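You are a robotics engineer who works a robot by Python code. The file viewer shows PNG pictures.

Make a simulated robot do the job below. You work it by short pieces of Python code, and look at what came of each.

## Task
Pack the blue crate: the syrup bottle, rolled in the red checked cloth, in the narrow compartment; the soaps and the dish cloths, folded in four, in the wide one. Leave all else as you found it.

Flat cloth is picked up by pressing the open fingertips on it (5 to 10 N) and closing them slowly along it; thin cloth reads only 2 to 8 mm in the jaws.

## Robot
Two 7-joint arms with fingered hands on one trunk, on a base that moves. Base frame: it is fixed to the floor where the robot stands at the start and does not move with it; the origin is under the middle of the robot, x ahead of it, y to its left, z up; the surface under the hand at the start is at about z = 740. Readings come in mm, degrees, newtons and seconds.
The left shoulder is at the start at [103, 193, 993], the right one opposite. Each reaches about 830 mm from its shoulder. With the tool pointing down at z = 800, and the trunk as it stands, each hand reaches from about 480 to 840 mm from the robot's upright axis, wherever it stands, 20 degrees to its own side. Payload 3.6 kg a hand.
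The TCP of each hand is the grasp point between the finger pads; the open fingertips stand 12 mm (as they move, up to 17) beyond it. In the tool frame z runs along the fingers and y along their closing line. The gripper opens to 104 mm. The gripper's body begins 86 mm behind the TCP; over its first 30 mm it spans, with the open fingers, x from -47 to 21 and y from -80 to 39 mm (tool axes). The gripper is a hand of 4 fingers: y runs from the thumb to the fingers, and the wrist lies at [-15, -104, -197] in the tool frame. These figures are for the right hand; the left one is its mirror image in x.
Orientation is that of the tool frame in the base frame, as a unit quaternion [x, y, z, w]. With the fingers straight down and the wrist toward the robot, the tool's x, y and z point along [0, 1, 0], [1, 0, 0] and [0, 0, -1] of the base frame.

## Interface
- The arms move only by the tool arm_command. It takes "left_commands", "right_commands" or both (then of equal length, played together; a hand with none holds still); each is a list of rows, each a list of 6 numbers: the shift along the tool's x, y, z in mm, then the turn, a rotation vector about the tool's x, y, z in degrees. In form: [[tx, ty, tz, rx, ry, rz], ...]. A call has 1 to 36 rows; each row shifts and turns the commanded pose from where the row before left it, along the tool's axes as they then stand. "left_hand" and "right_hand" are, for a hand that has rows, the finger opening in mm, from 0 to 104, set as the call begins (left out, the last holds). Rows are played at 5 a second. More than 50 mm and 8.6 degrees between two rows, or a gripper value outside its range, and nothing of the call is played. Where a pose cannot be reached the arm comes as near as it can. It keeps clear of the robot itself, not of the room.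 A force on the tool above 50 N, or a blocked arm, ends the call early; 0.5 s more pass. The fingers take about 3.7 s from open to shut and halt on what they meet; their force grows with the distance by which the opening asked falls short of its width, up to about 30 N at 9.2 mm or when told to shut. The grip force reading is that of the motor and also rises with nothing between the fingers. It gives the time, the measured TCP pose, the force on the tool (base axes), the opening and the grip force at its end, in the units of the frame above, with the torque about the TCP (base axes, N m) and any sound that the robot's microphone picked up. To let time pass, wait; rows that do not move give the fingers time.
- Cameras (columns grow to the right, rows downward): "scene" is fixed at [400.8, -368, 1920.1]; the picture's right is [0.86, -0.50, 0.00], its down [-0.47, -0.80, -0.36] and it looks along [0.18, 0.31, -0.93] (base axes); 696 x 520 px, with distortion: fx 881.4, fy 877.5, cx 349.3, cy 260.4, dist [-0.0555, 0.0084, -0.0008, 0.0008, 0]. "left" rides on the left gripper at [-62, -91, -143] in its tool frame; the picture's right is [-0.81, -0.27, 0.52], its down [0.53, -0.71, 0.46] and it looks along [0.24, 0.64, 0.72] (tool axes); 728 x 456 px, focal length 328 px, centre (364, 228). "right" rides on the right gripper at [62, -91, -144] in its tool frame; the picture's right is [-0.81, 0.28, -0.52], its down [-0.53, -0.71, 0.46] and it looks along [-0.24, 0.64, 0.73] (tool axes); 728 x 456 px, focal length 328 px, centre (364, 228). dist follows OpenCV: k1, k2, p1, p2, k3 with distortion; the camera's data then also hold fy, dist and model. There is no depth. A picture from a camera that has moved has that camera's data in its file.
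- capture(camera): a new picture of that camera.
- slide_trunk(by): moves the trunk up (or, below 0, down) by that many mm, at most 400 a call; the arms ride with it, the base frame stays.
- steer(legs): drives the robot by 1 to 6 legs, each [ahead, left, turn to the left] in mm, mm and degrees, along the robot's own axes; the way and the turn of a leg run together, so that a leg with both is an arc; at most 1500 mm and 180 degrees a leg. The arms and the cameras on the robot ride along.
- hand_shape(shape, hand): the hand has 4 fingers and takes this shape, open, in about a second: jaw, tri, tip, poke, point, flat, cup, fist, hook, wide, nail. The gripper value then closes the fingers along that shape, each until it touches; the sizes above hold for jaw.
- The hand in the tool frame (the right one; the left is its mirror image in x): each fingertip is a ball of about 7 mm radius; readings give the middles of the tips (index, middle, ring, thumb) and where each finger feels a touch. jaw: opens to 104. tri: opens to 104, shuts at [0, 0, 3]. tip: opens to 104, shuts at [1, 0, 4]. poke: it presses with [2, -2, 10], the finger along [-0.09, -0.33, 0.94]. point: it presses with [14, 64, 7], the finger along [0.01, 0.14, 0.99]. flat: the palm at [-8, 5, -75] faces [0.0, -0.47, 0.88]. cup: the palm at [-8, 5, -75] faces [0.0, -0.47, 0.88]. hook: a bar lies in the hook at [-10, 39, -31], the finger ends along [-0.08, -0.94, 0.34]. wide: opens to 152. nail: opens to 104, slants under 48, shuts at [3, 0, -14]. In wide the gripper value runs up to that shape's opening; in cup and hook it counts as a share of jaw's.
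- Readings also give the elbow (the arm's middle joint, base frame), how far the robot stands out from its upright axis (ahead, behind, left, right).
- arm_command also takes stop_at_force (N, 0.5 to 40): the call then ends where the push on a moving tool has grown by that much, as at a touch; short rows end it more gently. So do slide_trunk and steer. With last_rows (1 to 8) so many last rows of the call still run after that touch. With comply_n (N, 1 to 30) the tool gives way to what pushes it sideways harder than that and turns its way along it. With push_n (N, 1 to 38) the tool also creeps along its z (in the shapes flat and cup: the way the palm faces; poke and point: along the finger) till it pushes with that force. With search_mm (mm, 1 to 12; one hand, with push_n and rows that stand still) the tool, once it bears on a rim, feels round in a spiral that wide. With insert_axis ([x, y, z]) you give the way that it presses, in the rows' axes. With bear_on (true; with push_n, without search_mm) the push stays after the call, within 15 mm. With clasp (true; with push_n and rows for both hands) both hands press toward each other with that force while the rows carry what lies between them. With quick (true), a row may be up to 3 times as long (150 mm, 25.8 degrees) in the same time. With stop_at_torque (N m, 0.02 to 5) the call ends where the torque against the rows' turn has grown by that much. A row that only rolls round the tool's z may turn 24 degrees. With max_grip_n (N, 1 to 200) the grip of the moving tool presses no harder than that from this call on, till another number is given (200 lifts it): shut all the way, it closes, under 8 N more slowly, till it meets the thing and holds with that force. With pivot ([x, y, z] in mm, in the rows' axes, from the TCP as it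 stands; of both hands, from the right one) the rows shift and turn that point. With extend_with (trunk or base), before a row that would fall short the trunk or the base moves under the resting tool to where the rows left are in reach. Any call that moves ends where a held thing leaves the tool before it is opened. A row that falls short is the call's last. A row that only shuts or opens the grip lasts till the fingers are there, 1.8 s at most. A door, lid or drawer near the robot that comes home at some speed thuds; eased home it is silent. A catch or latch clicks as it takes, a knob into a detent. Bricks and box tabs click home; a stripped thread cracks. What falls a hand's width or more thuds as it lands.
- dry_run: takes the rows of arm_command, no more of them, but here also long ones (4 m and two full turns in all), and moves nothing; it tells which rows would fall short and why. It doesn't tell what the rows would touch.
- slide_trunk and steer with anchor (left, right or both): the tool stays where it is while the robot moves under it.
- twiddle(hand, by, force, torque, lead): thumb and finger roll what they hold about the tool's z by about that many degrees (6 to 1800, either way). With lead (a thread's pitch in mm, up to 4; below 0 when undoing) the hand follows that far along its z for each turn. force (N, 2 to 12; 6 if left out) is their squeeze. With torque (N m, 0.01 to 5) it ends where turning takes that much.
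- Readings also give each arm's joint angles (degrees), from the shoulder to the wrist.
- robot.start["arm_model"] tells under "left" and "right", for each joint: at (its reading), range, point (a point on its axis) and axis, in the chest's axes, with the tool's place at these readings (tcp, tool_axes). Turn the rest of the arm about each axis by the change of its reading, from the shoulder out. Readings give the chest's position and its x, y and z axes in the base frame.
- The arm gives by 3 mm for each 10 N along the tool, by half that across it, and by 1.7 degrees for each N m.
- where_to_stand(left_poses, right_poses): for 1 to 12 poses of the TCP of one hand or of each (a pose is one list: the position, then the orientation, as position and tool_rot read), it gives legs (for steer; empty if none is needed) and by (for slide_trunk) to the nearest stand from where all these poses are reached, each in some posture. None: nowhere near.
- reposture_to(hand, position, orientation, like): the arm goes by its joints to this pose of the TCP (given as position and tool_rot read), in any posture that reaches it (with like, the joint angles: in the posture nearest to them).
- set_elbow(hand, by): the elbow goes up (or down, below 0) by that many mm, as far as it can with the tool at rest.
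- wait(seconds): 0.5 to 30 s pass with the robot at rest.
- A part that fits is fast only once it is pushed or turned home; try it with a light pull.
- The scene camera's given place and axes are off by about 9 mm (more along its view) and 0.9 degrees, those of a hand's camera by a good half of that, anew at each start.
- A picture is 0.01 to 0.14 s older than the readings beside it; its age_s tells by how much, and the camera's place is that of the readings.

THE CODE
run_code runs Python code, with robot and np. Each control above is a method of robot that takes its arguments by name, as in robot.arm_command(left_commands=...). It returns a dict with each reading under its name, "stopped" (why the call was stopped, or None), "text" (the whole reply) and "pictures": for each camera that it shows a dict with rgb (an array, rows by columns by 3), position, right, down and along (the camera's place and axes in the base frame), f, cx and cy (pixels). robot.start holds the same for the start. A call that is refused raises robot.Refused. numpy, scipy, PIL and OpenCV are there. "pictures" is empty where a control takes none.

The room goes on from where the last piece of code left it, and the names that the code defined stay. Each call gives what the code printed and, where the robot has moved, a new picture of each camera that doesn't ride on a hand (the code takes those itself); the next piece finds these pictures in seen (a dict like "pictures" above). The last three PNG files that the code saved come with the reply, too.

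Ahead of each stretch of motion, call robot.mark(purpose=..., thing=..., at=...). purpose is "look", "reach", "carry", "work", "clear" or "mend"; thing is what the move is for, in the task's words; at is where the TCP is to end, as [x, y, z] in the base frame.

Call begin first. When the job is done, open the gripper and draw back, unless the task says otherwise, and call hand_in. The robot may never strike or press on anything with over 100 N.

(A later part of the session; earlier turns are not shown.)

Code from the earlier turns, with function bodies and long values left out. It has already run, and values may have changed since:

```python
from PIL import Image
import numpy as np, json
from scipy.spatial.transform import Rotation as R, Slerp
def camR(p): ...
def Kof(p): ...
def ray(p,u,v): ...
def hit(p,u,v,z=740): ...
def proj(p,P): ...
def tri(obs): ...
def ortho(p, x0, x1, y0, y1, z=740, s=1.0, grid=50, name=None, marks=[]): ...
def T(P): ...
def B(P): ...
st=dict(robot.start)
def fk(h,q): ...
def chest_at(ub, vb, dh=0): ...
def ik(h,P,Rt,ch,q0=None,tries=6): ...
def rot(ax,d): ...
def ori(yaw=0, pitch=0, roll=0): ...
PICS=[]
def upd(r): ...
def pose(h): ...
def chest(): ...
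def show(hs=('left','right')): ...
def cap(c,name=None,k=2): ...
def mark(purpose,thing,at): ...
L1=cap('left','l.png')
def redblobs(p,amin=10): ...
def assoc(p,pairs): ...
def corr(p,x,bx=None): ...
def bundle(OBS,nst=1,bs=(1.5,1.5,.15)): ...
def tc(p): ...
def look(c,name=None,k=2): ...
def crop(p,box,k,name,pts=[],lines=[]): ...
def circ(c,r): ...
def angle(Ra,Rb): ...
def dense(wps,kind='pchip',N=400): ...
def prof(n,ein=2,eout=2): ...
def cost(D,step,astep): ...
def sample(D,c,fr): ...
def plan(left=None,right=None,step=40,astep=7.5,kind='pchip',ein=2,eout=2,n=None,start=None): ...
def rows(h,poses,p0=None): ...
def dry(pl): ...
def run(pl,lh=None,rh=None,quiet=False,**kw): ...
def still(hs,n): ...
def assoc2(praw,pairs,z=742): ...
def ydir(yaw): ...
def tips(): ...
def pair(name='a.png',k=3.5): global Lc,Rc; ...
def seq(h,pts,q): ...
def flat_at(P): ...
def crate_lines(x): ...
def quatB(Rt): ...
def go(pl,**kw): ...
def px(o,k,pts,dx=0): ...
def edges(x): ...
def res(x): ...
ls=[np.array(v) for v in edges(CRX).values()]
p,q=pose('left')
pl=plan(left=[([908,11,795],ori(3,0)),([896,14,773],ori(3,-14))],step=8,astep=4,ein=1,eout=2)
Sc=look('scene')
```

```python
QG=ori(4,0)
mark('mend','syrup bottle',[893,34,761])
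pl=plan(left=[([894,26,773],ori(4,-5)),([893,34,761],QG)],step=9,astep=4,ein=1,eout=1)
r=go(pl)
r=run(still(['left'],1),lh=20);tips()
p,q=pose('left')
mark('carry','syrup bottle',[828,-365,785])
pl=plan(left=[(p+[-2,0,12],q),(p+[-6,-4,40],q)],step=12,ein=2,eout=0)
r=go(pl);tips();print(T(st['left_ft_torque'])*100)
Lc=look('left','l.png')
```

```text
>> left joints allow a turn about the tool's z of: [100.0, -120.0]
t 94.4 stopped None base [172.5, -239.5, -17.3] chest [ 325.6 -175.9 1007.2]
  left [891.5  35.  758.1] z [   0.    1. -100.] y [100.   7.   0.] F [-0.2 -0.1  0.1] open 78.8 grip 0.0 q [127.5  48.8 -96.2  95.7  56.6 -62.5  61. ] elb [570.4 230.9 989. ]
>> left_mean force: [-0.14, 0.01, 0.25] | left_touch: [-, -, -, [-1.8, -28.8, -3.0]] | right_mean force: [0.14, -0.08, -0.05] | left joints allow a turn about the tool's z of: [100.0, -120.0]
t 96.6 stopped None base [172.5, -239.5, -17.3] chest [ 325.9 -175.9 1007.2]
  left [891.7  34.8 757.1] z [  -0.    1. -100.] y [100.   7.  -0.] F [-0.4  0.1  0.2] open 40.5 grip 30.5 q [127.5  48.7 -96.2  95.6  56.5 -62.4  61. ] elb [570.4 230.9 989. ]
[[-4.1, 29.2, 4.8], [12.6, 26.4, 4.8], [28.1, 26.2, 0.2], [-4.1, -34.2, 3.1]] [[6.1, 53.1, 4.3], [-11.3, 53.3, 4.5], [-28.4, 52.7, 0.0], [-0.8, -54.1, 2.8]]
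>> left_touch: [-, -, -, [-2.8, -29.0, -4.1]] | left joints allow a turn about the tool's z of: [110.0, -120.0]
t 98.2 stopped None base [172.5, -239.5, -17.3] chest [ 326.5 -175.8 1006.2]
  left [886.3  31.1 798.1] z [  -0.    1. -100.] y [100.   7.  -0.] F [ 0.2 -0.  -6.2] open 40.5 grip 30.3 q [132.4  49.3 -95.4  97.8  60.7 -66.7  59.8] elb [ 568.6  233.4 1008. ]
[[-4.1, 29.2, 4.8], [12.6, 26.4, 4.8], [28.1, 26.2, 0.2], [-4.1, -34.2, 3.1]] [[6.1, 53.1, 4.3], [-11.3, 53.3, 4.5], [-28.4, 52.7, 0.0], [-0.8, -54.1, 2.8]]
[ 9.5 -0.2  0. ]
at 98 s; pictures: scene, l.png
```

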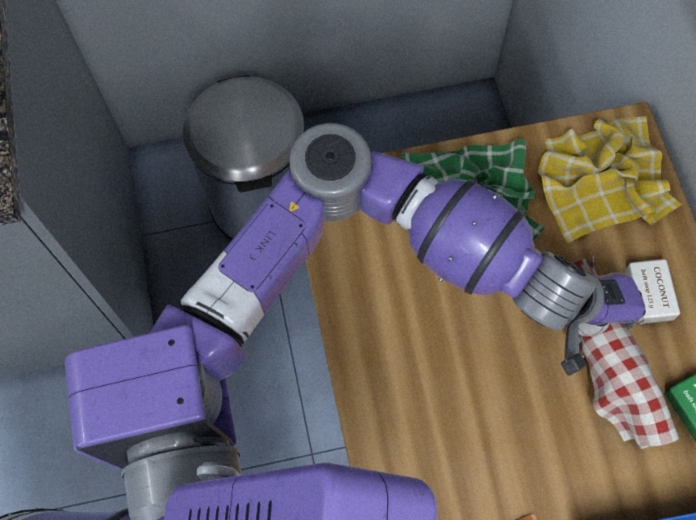

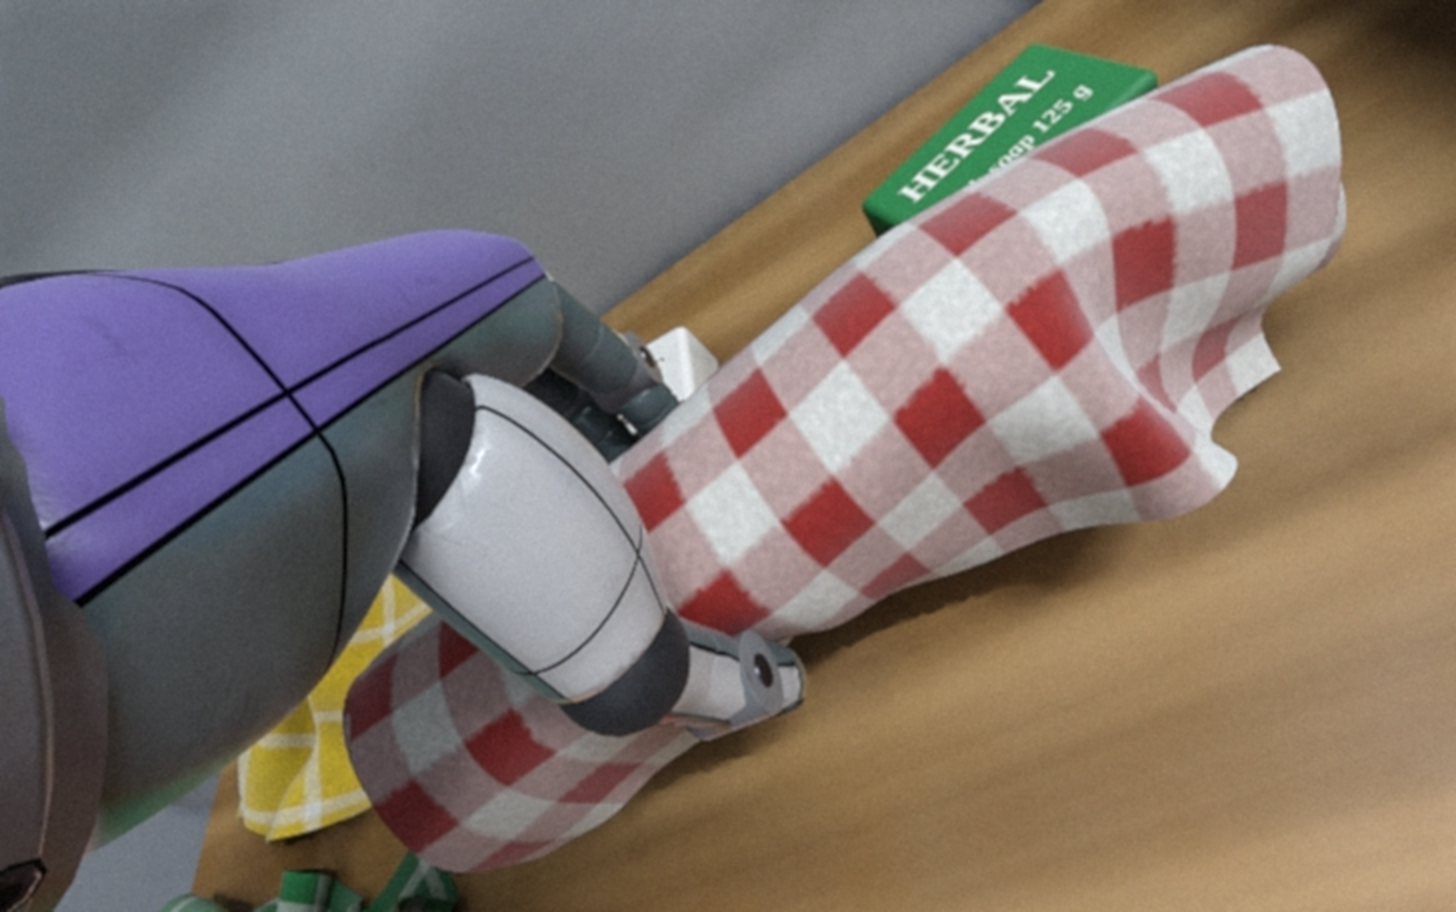

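```python
Sc=look('scene'); ortho(Sc,800,1000,-200,200,z=808,s=2.5,name='a.png')
CMD={}
_pose=pose
def cpose(h): return CMD[h] if h in CMD else _pose(h)
def rows(h,poses,p0=None):
    p,r=p0 if p0 is not None else cpose(h); out=[]
    for P,Q in poses:
        out.append([float(x) for x in np.r_[r.T@(P-p),np.degrees(R.from_matrix(r.T@Q).as_rotvec())]]); p,r=np.array(P,float),Q
    return out
_run=run
def run(pl,**kw):
    r=_run(pl,**kw)
    for h in pl:
        if r['stopped'] or 'push_n' in kw or 'out of reach' in r['text']: CMD.pop(h,None)
        else: CMD[h]=(np.array(pl[h][-1][0],float),pl[h][-1][1])
    return r
_plan=plan
def plan(**kw):
    kw.setdefault('start',{h:cpose(h) for h in ('left','right')}); return _plan(**kw)
def still(hs,n): return {h:[cpose(h)]*n for h in hs}
QC=ori(-4,0)
pl=plan(left=[([875,0,860],ori(3)),([850,-150,895],ori(0)),([832,-330,895],QC),([829,-364,880],QC)],step=32,ein=2,eout=3)
r=go(pl);tips();print(T(st['left_ft_torque'])*100)
Lc=look('left');Rc=look('right')
crop(Lc,(0,0,728,456),2,'l.png',lines=ls);crop(Rc,(0,0,400,300),3,'r.png',lines=ls)
```

```text
>> left_touch: [-, -, -, [-2.2, -28.9, -3.5]] | left joints allow a turn about the tool's z of: [100.0, -20.0]
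t 102.7 stopped None base [172.5, -239.5, -17.3] chest [ 326.  -176.1 1007.4]
  left [ 827.4 -363.7  880.9] z [   1.   -0. -100.] y [100.  -7.   1.] F [-0.   0.1 -5.6] open 40.1 grip 30.1 q [141.   -9.4 -90.8  68.7  66.7 -82.   76.3] elb [ 637.7  -64.4 1062. ]
[[-5.7, 29.3, 4.2], [10.2, 26.3, 3.5], [27.0, 26.2, 0.0], [-4.1, -34.2, 3.1]] [[6.1, 53.1, 4.3], [-11.3, 53.3, 4.5], [-28.4, 52.7, 0.0], [-0.8, -54.1, 2.8]]
[ 3.5 -1.   0. ]
at 103 s; pictures: scene, a.png, l.png, r.png
```

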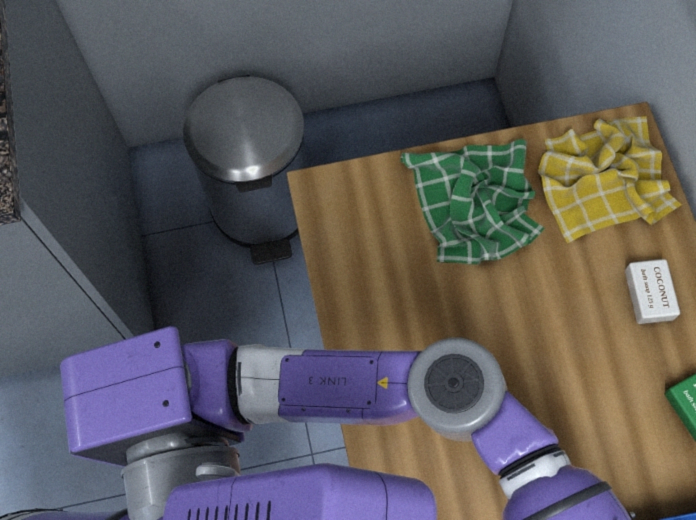

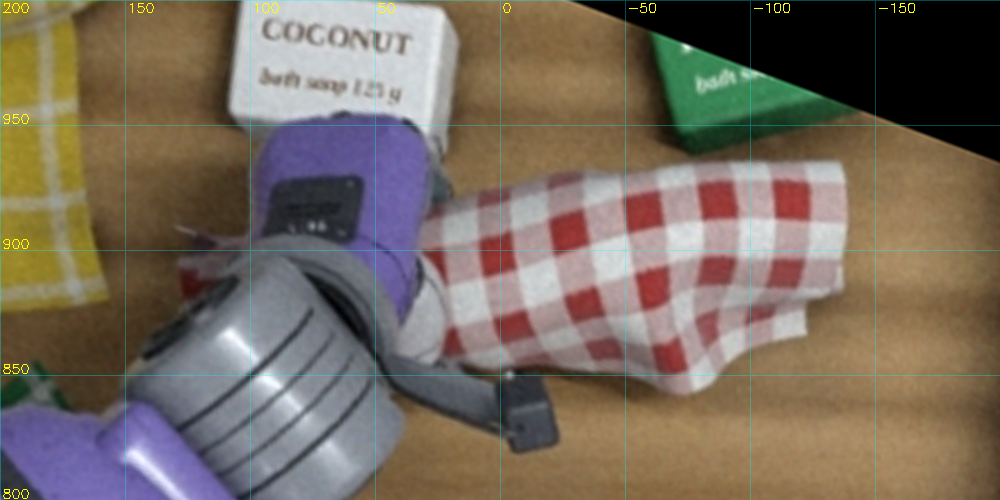

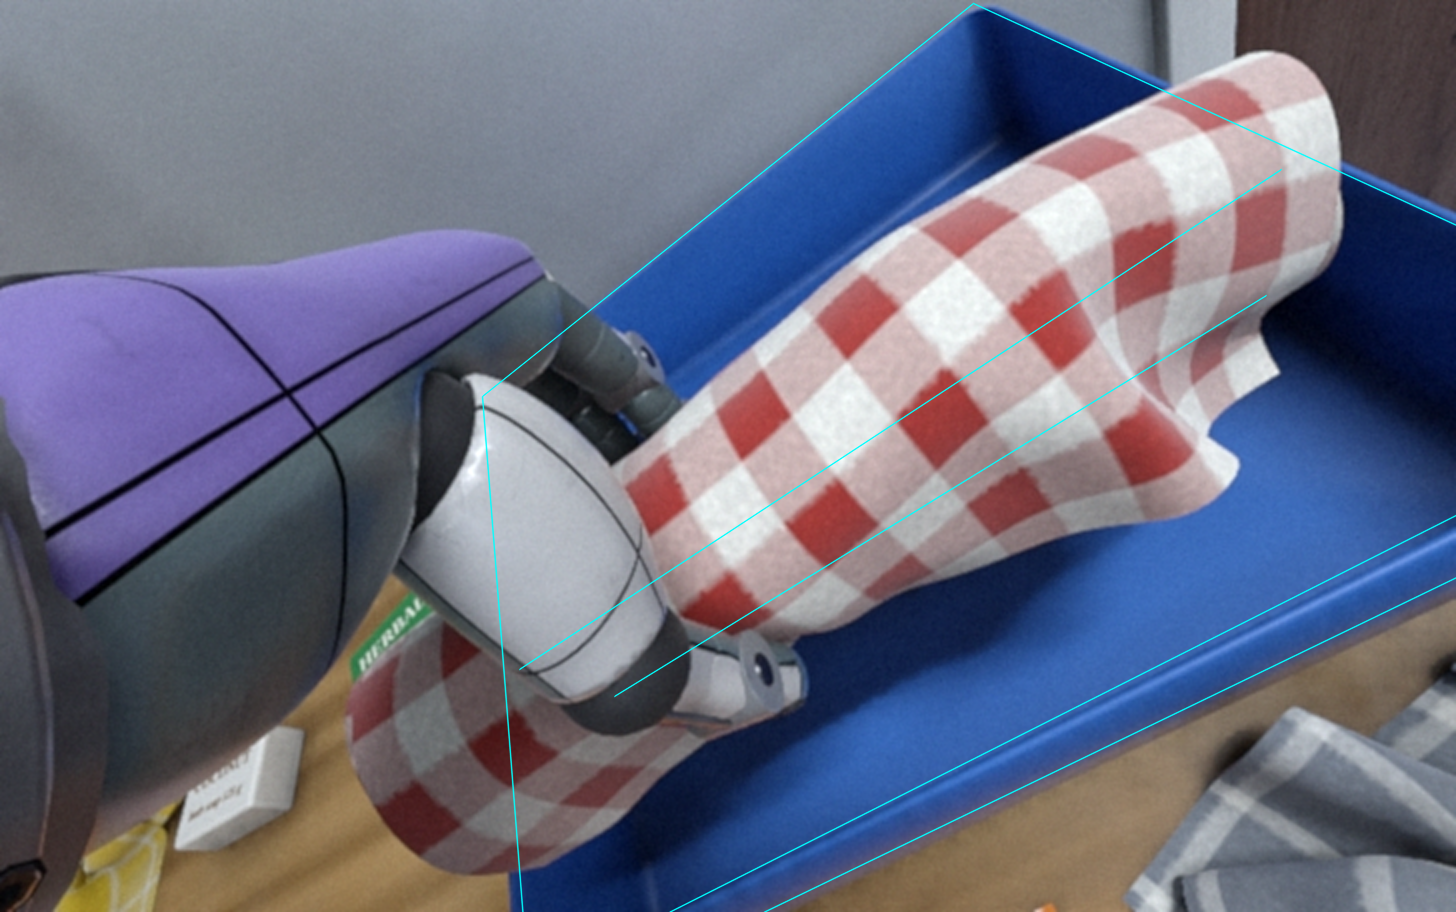

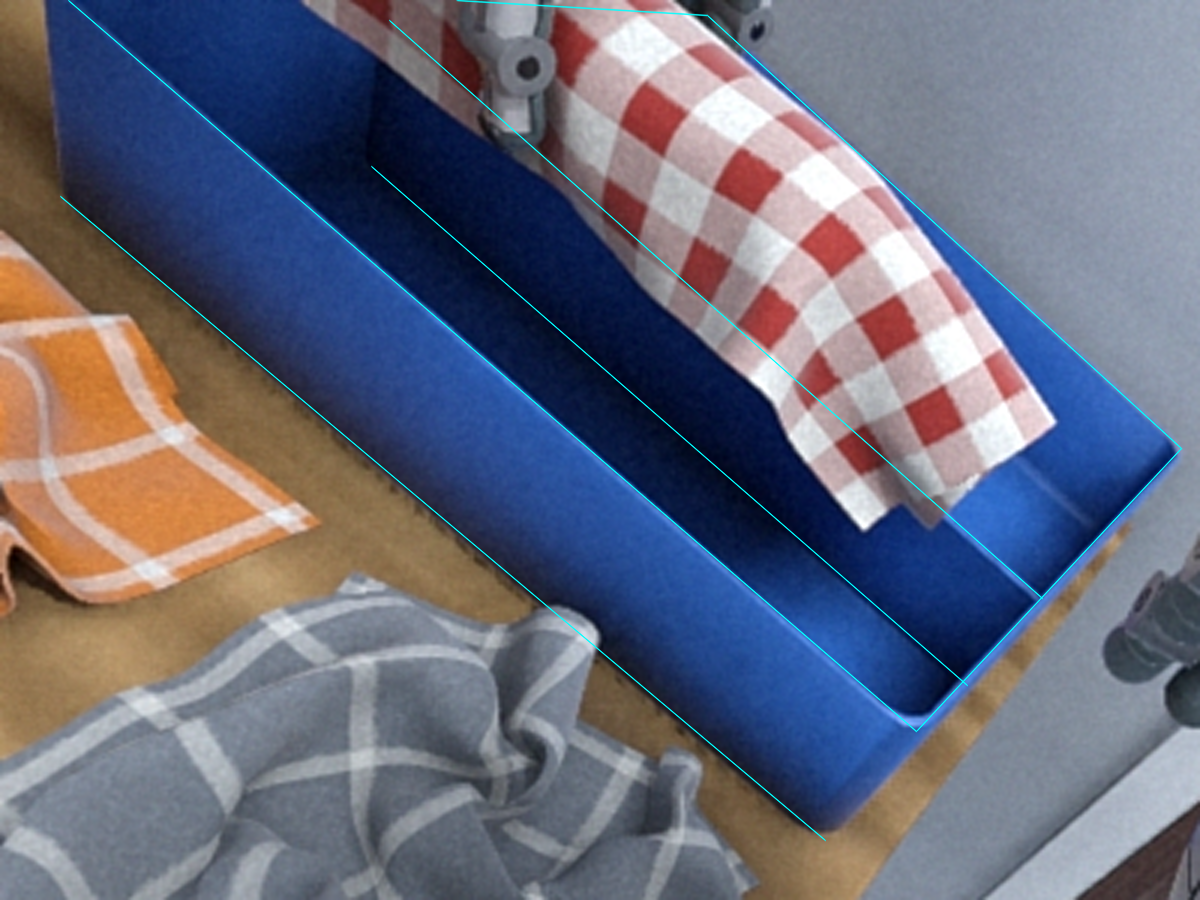

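```python
pl=plan(left=[([831,-365,845],QC),([830,-365,812],QC)],step=20,ein=2,eout=1)
r=go(pl)
Lc=look('left');Rc=look('right')
crop(Lc,(0,0,728,456),2,'l.png');crop(Rc,(0,0,400,300),3,'r.png')
```

```text
>> left_touch: [-, -, -, [-3.3, -29.2, -4.4]] | left joints allow a turn about the tool's z of: [100.0, -20.0]
t 104.1 stopped None base [172.5, -239.5, -17.3] chest [ 325.9 -176.1 1007.8]
  left [ 827.8 -364.6  812.2] z [   1.   -0. -100.] y [100.  -7.   1.] F [ 0.  -0.1 -5.7] open 40.1 grip 30.5 q [132.5  -9.2 -93.   70.7  58.6 -79.7  79.9] elb [ 644.7  -63.3 1017. ]
at 104 s; pictures: scene, l.png, r.png
```

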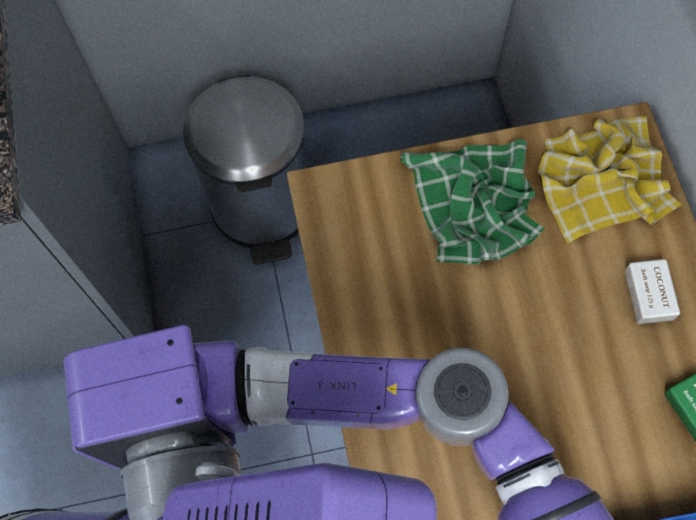

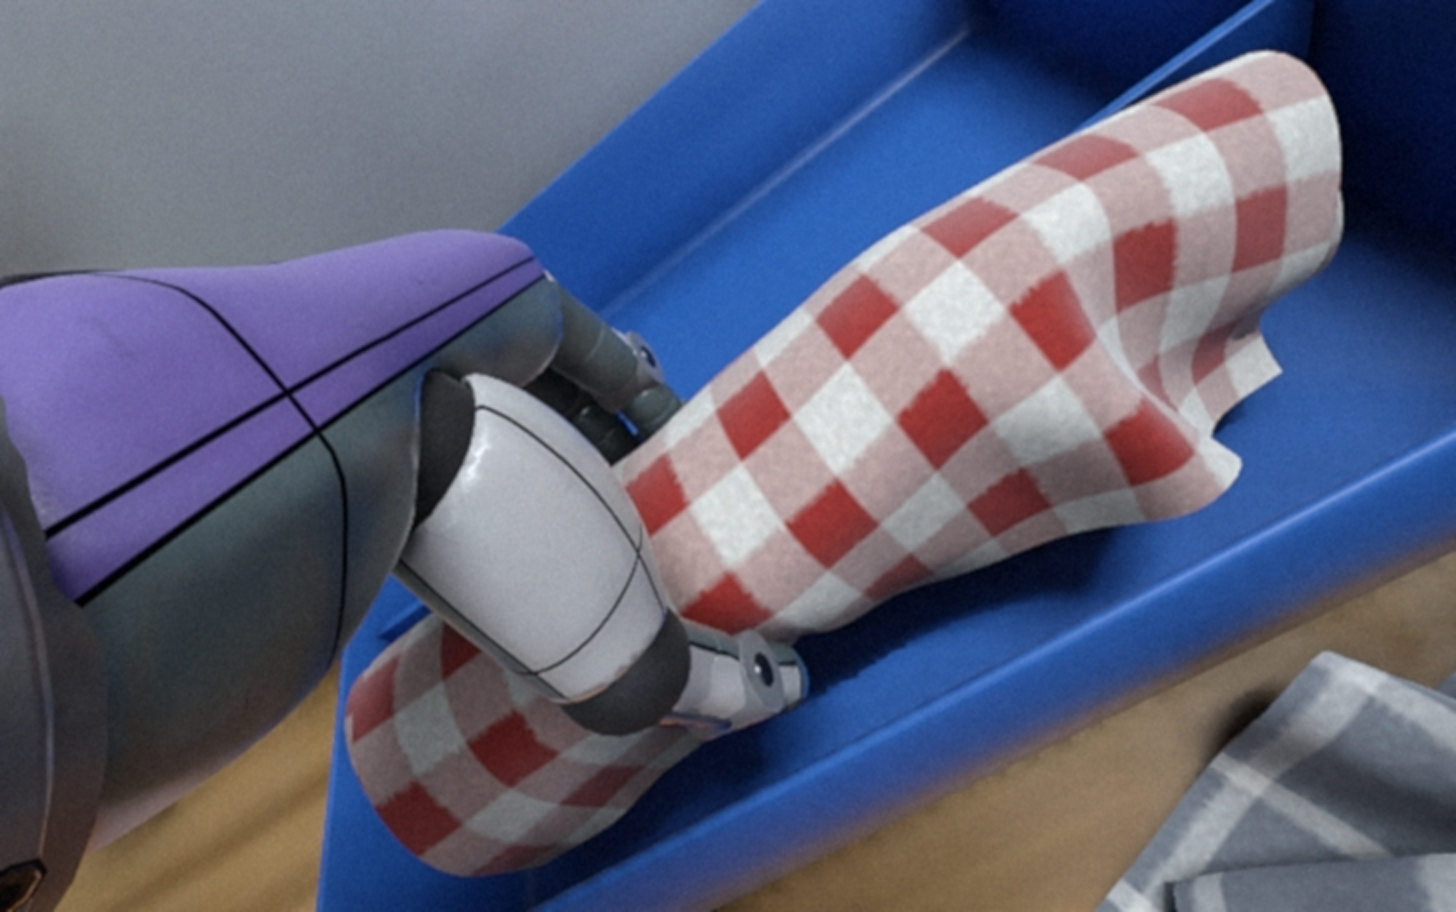

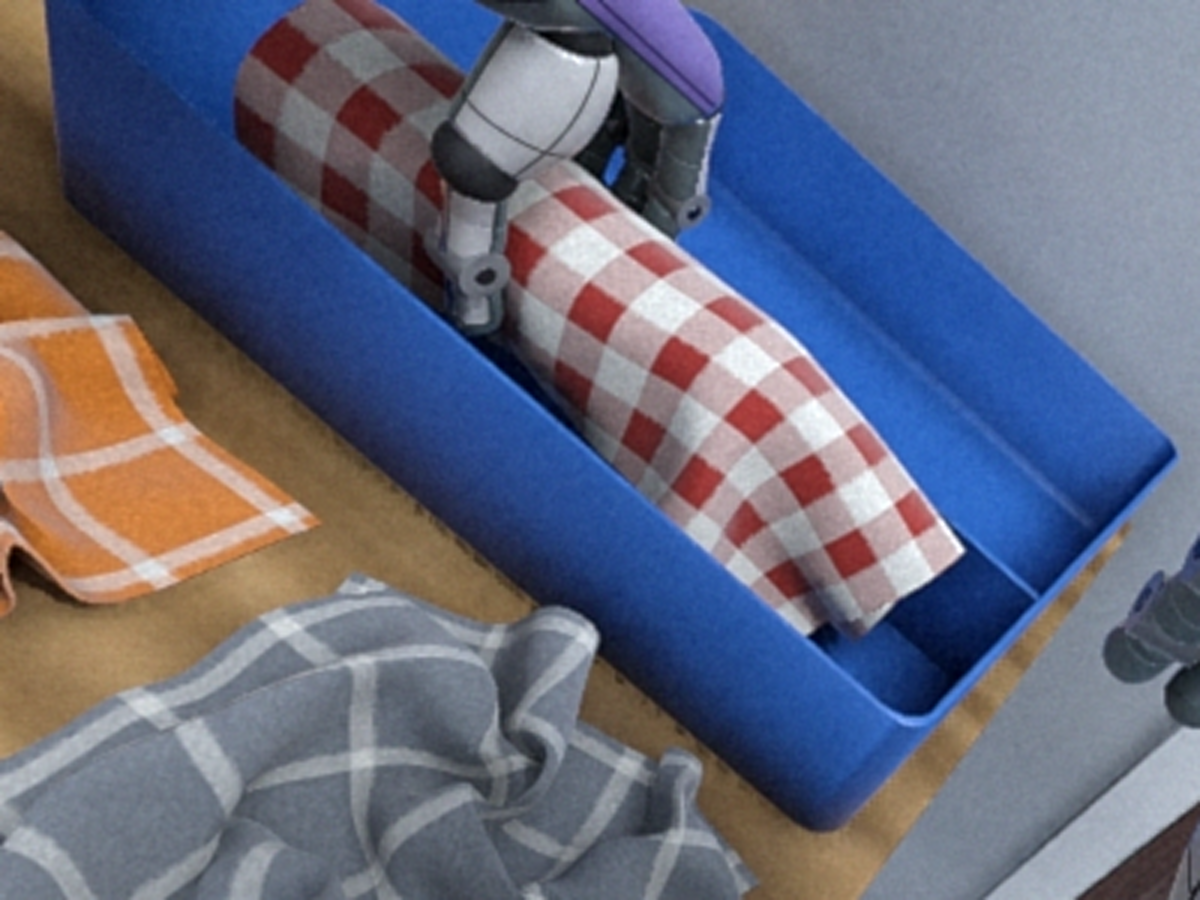

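```python
pl=plan(left=[([831,-365,760],QC)],step=5,ein=0,eout=0)
r=go(pl,stop_at_force=3);tips();print(T(st['left_ft_torque'])*100)
Lc=look('left');Rc=look('right')
crop(Lc,(0,0,728,456),2,'l.png');crop(Rc,(0,0,400,300),3,'r.png',lines=ls)
```

```text
>> left_touch: [-, -, -, [-2.5, -28.5, -4.0]] | left joints allow a turn about the tool's z of: [100.0, -20.0] | stopped in row 6 (left hand): the force on the tool changed by as much as was asked; the commanded pose now lies on the row's line, as far along as the tool got
t 106.0 stopped stopped in row 6 (left hand): the force on the tool changed by as much as was asked; the commanded pose now lies on the row's line, as far along as the tool got base [172.5, -239.5, -17.3] chest [ 325.9 -176.1 1007.7]
  left [ 829.  -365.1  793.2] z [   1.   -0. -100.] y [100.  -7.   1.] F [-0.1 -0.1 -6. ] open 40.1 grip 29.0 q [130.4  -9.4 -94.   70.4  56.7 -78.6  80.6] elb [ 645.   -64.2 1005. ]
[[-5.7, 29.3, 4.2], [10.2, 26.3, 3.5], [27.0, 26.2, 0.0], [-4.1, -34.2, 3.1]] [[6.1, 53.1, 4.3], [-11.3, 53.3, 4.5], [-28.4, 52.7, 0.0], [-0.8, -54.1, 2.8]]
[ 7.5 -4.   1. ]
at 106 s; pictures: scene, l.png, r.png
```

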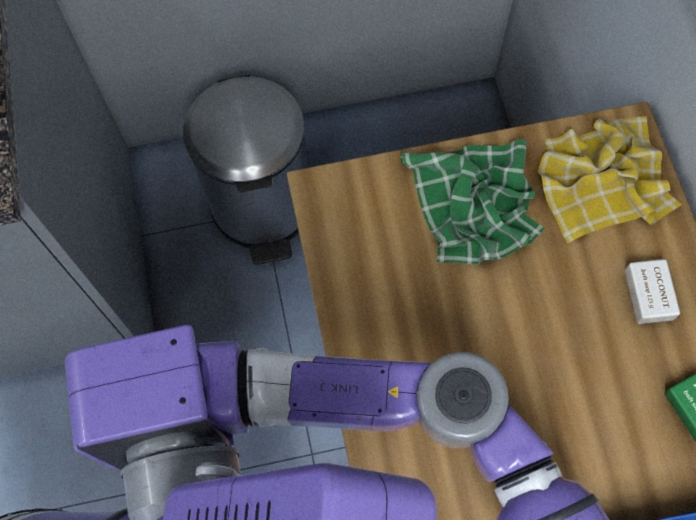

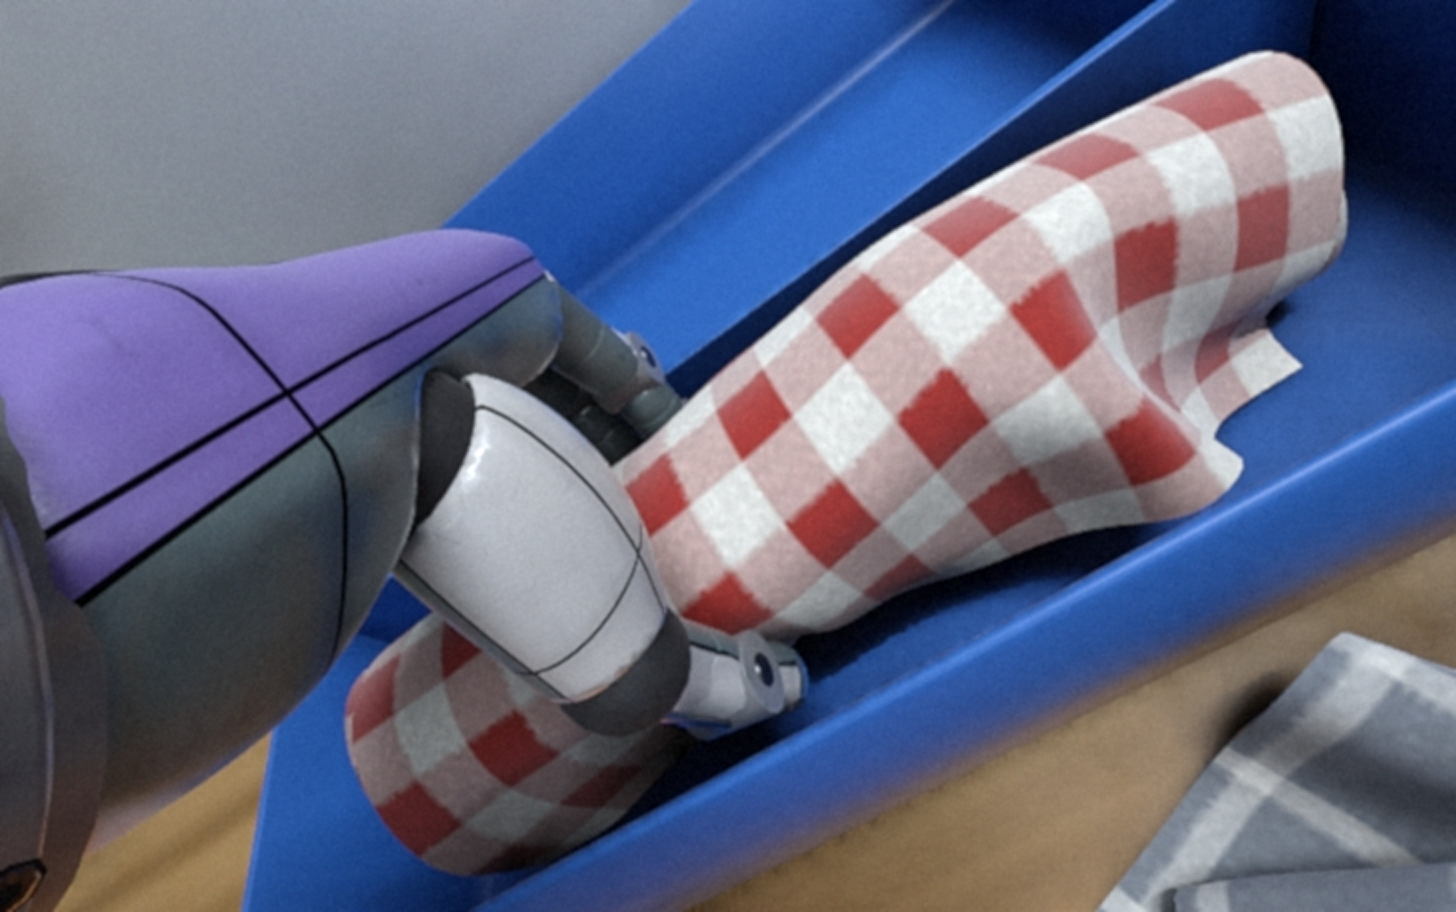

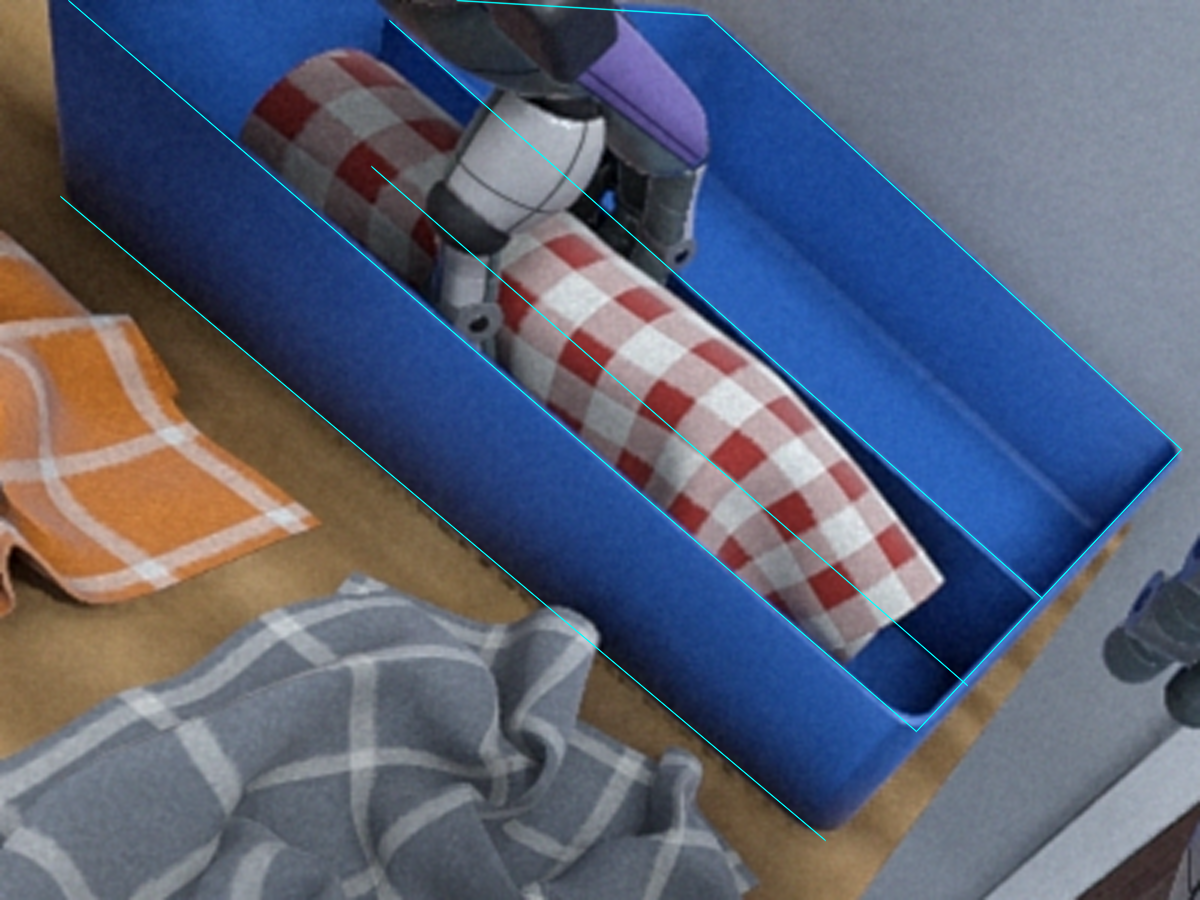

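```python
CMD.clear()
pl=plan(left=[([823.5,-365,791],QC),([822.5,-365,785],QC)],step=4,ein=0,eout=0)
r=go(pl,stop_at_force=3)
mark('clear','syrup bottle',[822,-365,785])
r=run(still(['left'],1),lh=50);tips()
r=run(still(['left'],1),lh=60);tips()
Lc=look('left');Rc=look('right')
crop(Lc,(0,0,728,456),2,'l.png');crop(Rc,(0,0,400,300),3,'r.png',lines=ls)
```

```text
>> left_touch: [-, -, -, [-3.4, -28.6, -4.6]] | left joints allow a turn about the tool's z of: [100.0, -20.0]
t 107.2 stopped None base [172.5, -239.5, -17.3] chest [ 326.  -176.1 1008.2]
  left [ 822.  -364.3  784.7] z [  -0.    0. -100.] y [100.  -7.  -0.] F [ 0.2 -0.2 -5.6] open 40.1 grip 30.0 q [128.4  -9.  -92.9  71.7  54.8 -80.   80.9] elb [645.3 -62.  996. ]
>> left_mean force: [-0.1, 0.06, -2.34] | right_mean force: [0.27, -0.1, -0.1] | left joints allow a turn about the tool's z of: [100.0, -20.0]
t 109.0 stopped None base [172.5, -239.5, -17.3] chest [ 325.4 -176.  1008.2]
  left [ 821.9 -364.6  785.2] z [  -0.    0. -100.] y [100.  -7.  -0.] F [-0.2  0.   1.2] open 50.7 grip 0.0 q [128.3  -9.1 -92.8  71.6  54.7 -80.   80.9] elb [645.6 -63.  995. ]
[[-6.8, 32.7, 3.4], [10.5, 33.0, 4.1], [28.4, 33.2, 0.2], [1.5, -32.9, 3.0]] [[6.1, 53.1, 4.3], [-11.3, 53.3, 4.5], [-28.4, 52.7, 0.0], [-0.8, -54.1, 2.8]]
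>> left_mean force: [-0.59, 0.9, 0.8] | left_touch: [-, [11.1, 59.2, -24.9], -, [-1.5, -51.1, -33.4]] | right_mean force: [0.28, -0.14, -0.13] | left joints allow a turn about the tool's z of: [100.0, -20.0]
t 110.6 stopped None base [172.5, -239.5, -17.3] chest [ 325.2 -175.9 1008.2]
  left [ 821.6 -364.4  785. ] z [  -0.   -0. -100.] y [100.  -7.  -0.] F [-1.5  0.8  0.6] open 55.3 grip 0.0 q [128.3  -9.  -92.8  71.7  54.7 -80.   81. ] elb [645.3 -62.  995. ]
[[-6.4, 36.6, 3.4], [10.6, 34.1, 4.4], [28.1, 38.3, -0.1], [0.5, -34.8, 3.1]] [[6.1, 53.1, 4.3], [-11.3, 53.3, 4.5], [-28.4, 52.7, 0.0], [-0.8, -54.1, 2.8]]
at 111 s; pictures: scene, l.png, r.png
```

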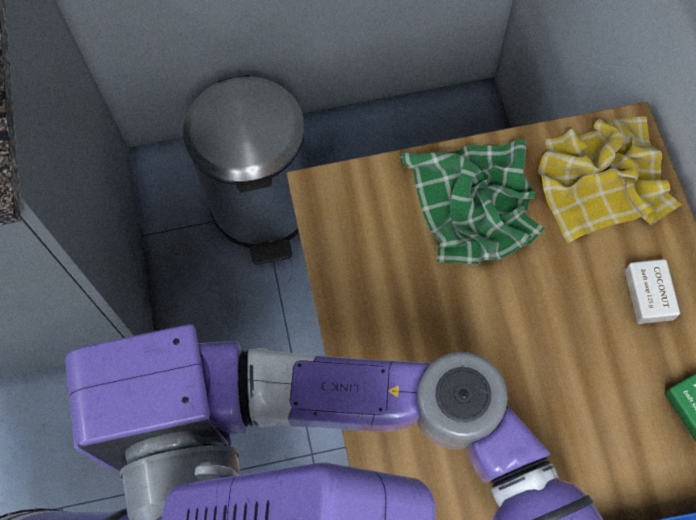

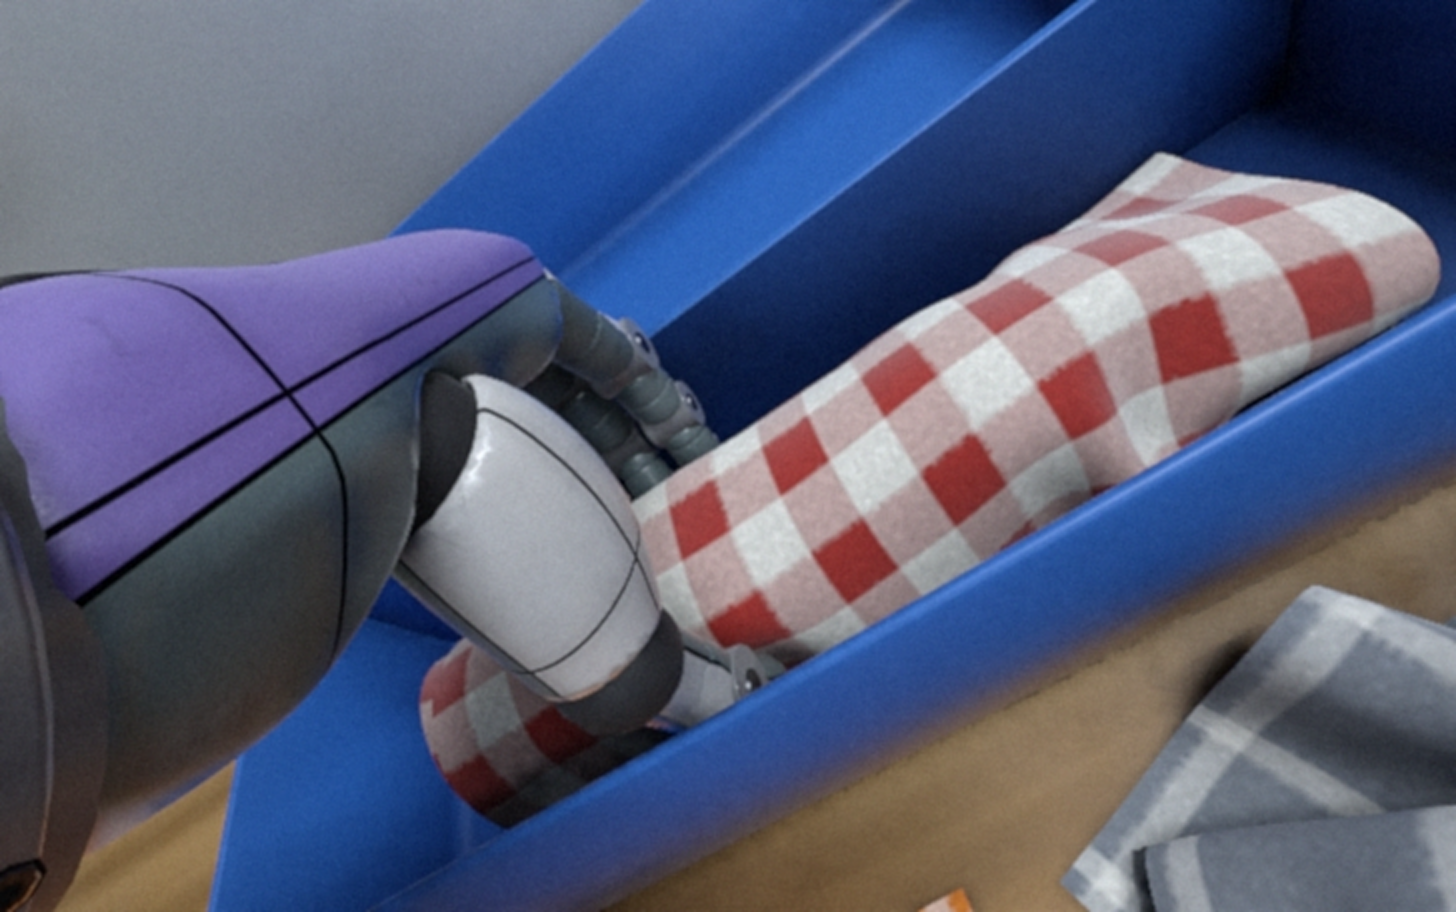

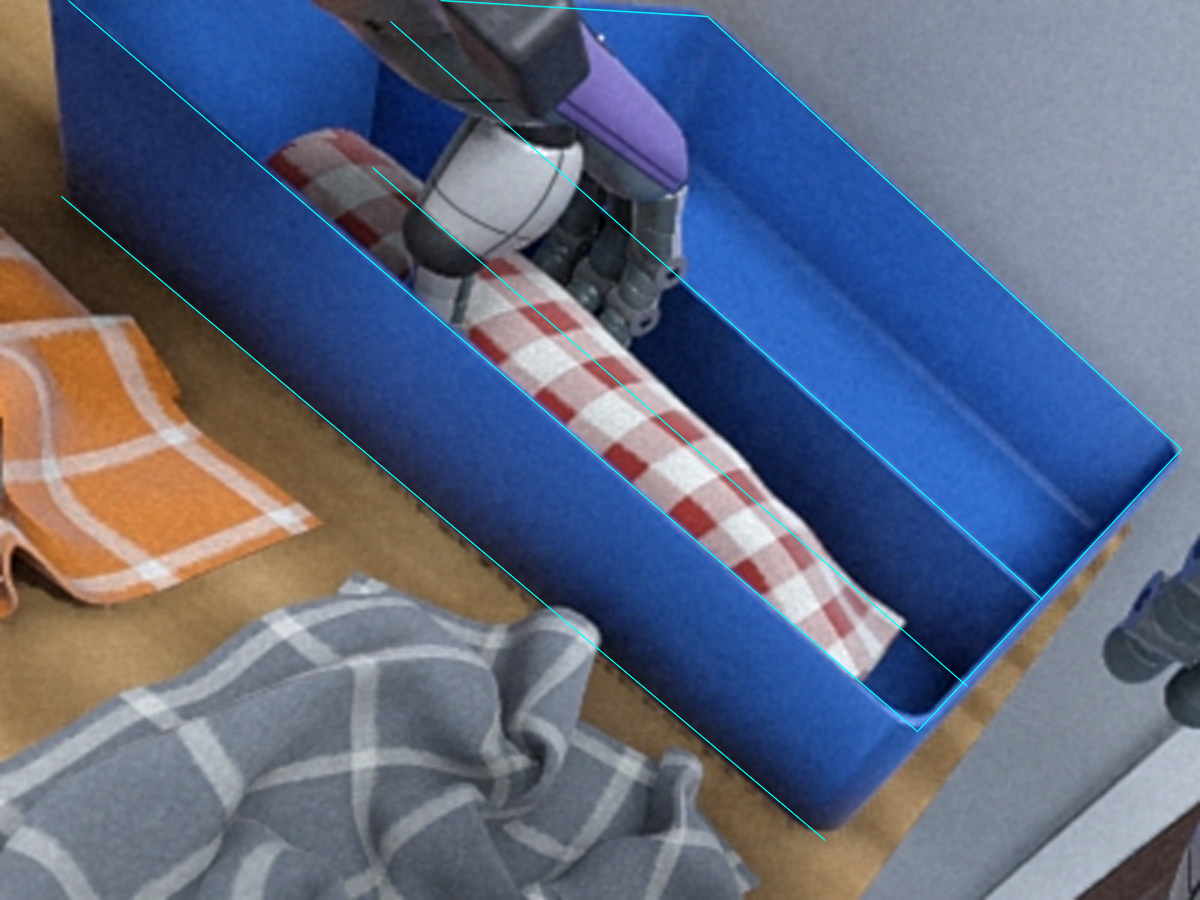

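```python
p,q=cpose('left')
pl=plan(left=[(p+[0,0,25],q),(p+[3,3,62],q),([900,-230,885],ori(3,3)),([975,-110,850],ori(12,5))],step=32,ein=3,eout=2)
r=go(pl,lh=55)
Lc=look('left','l.png');Sc=look('scene');Rc=look('right')
Rs=tc([p for p in PICS if p['cam']=='right' and abs(p['t']-50.1)<.2][0])
a=ortho(Rs,930,1080,-170,150,z=769,s=3,grid=20);b=ortho(tc(L1),930,1080,-170,150,z=769,s=3,grid=20);c=ortho(Sc,930,1080,-170,150,z=769,s=3,grid=20)
Image.fromarray(np.vstack([a,b,c])).save('a.png')
crop(Rc,(0,0,400,300),3,'r.png')
```

```text
>> left joints allow a turn about the tool's z of: [80.0, -50.0]
t 114.1 stopped None base [172.5, -239.5, -17.3] chest [ 325.3 -176.  1009.2]
  left [ 975.5 -109.6  848.7] z [   8.    2. -100.] y [97. 21.  8.] F [-0.2 -0.3  0.3] open 54.7 grip 0.1 q [132.   17.6 -88.9  67.2  55.  -74.5  66.2] elb [ 647.4   81.8 1018. ]
at 114 s; pictures: scene, l.png, a.png, r.png
```

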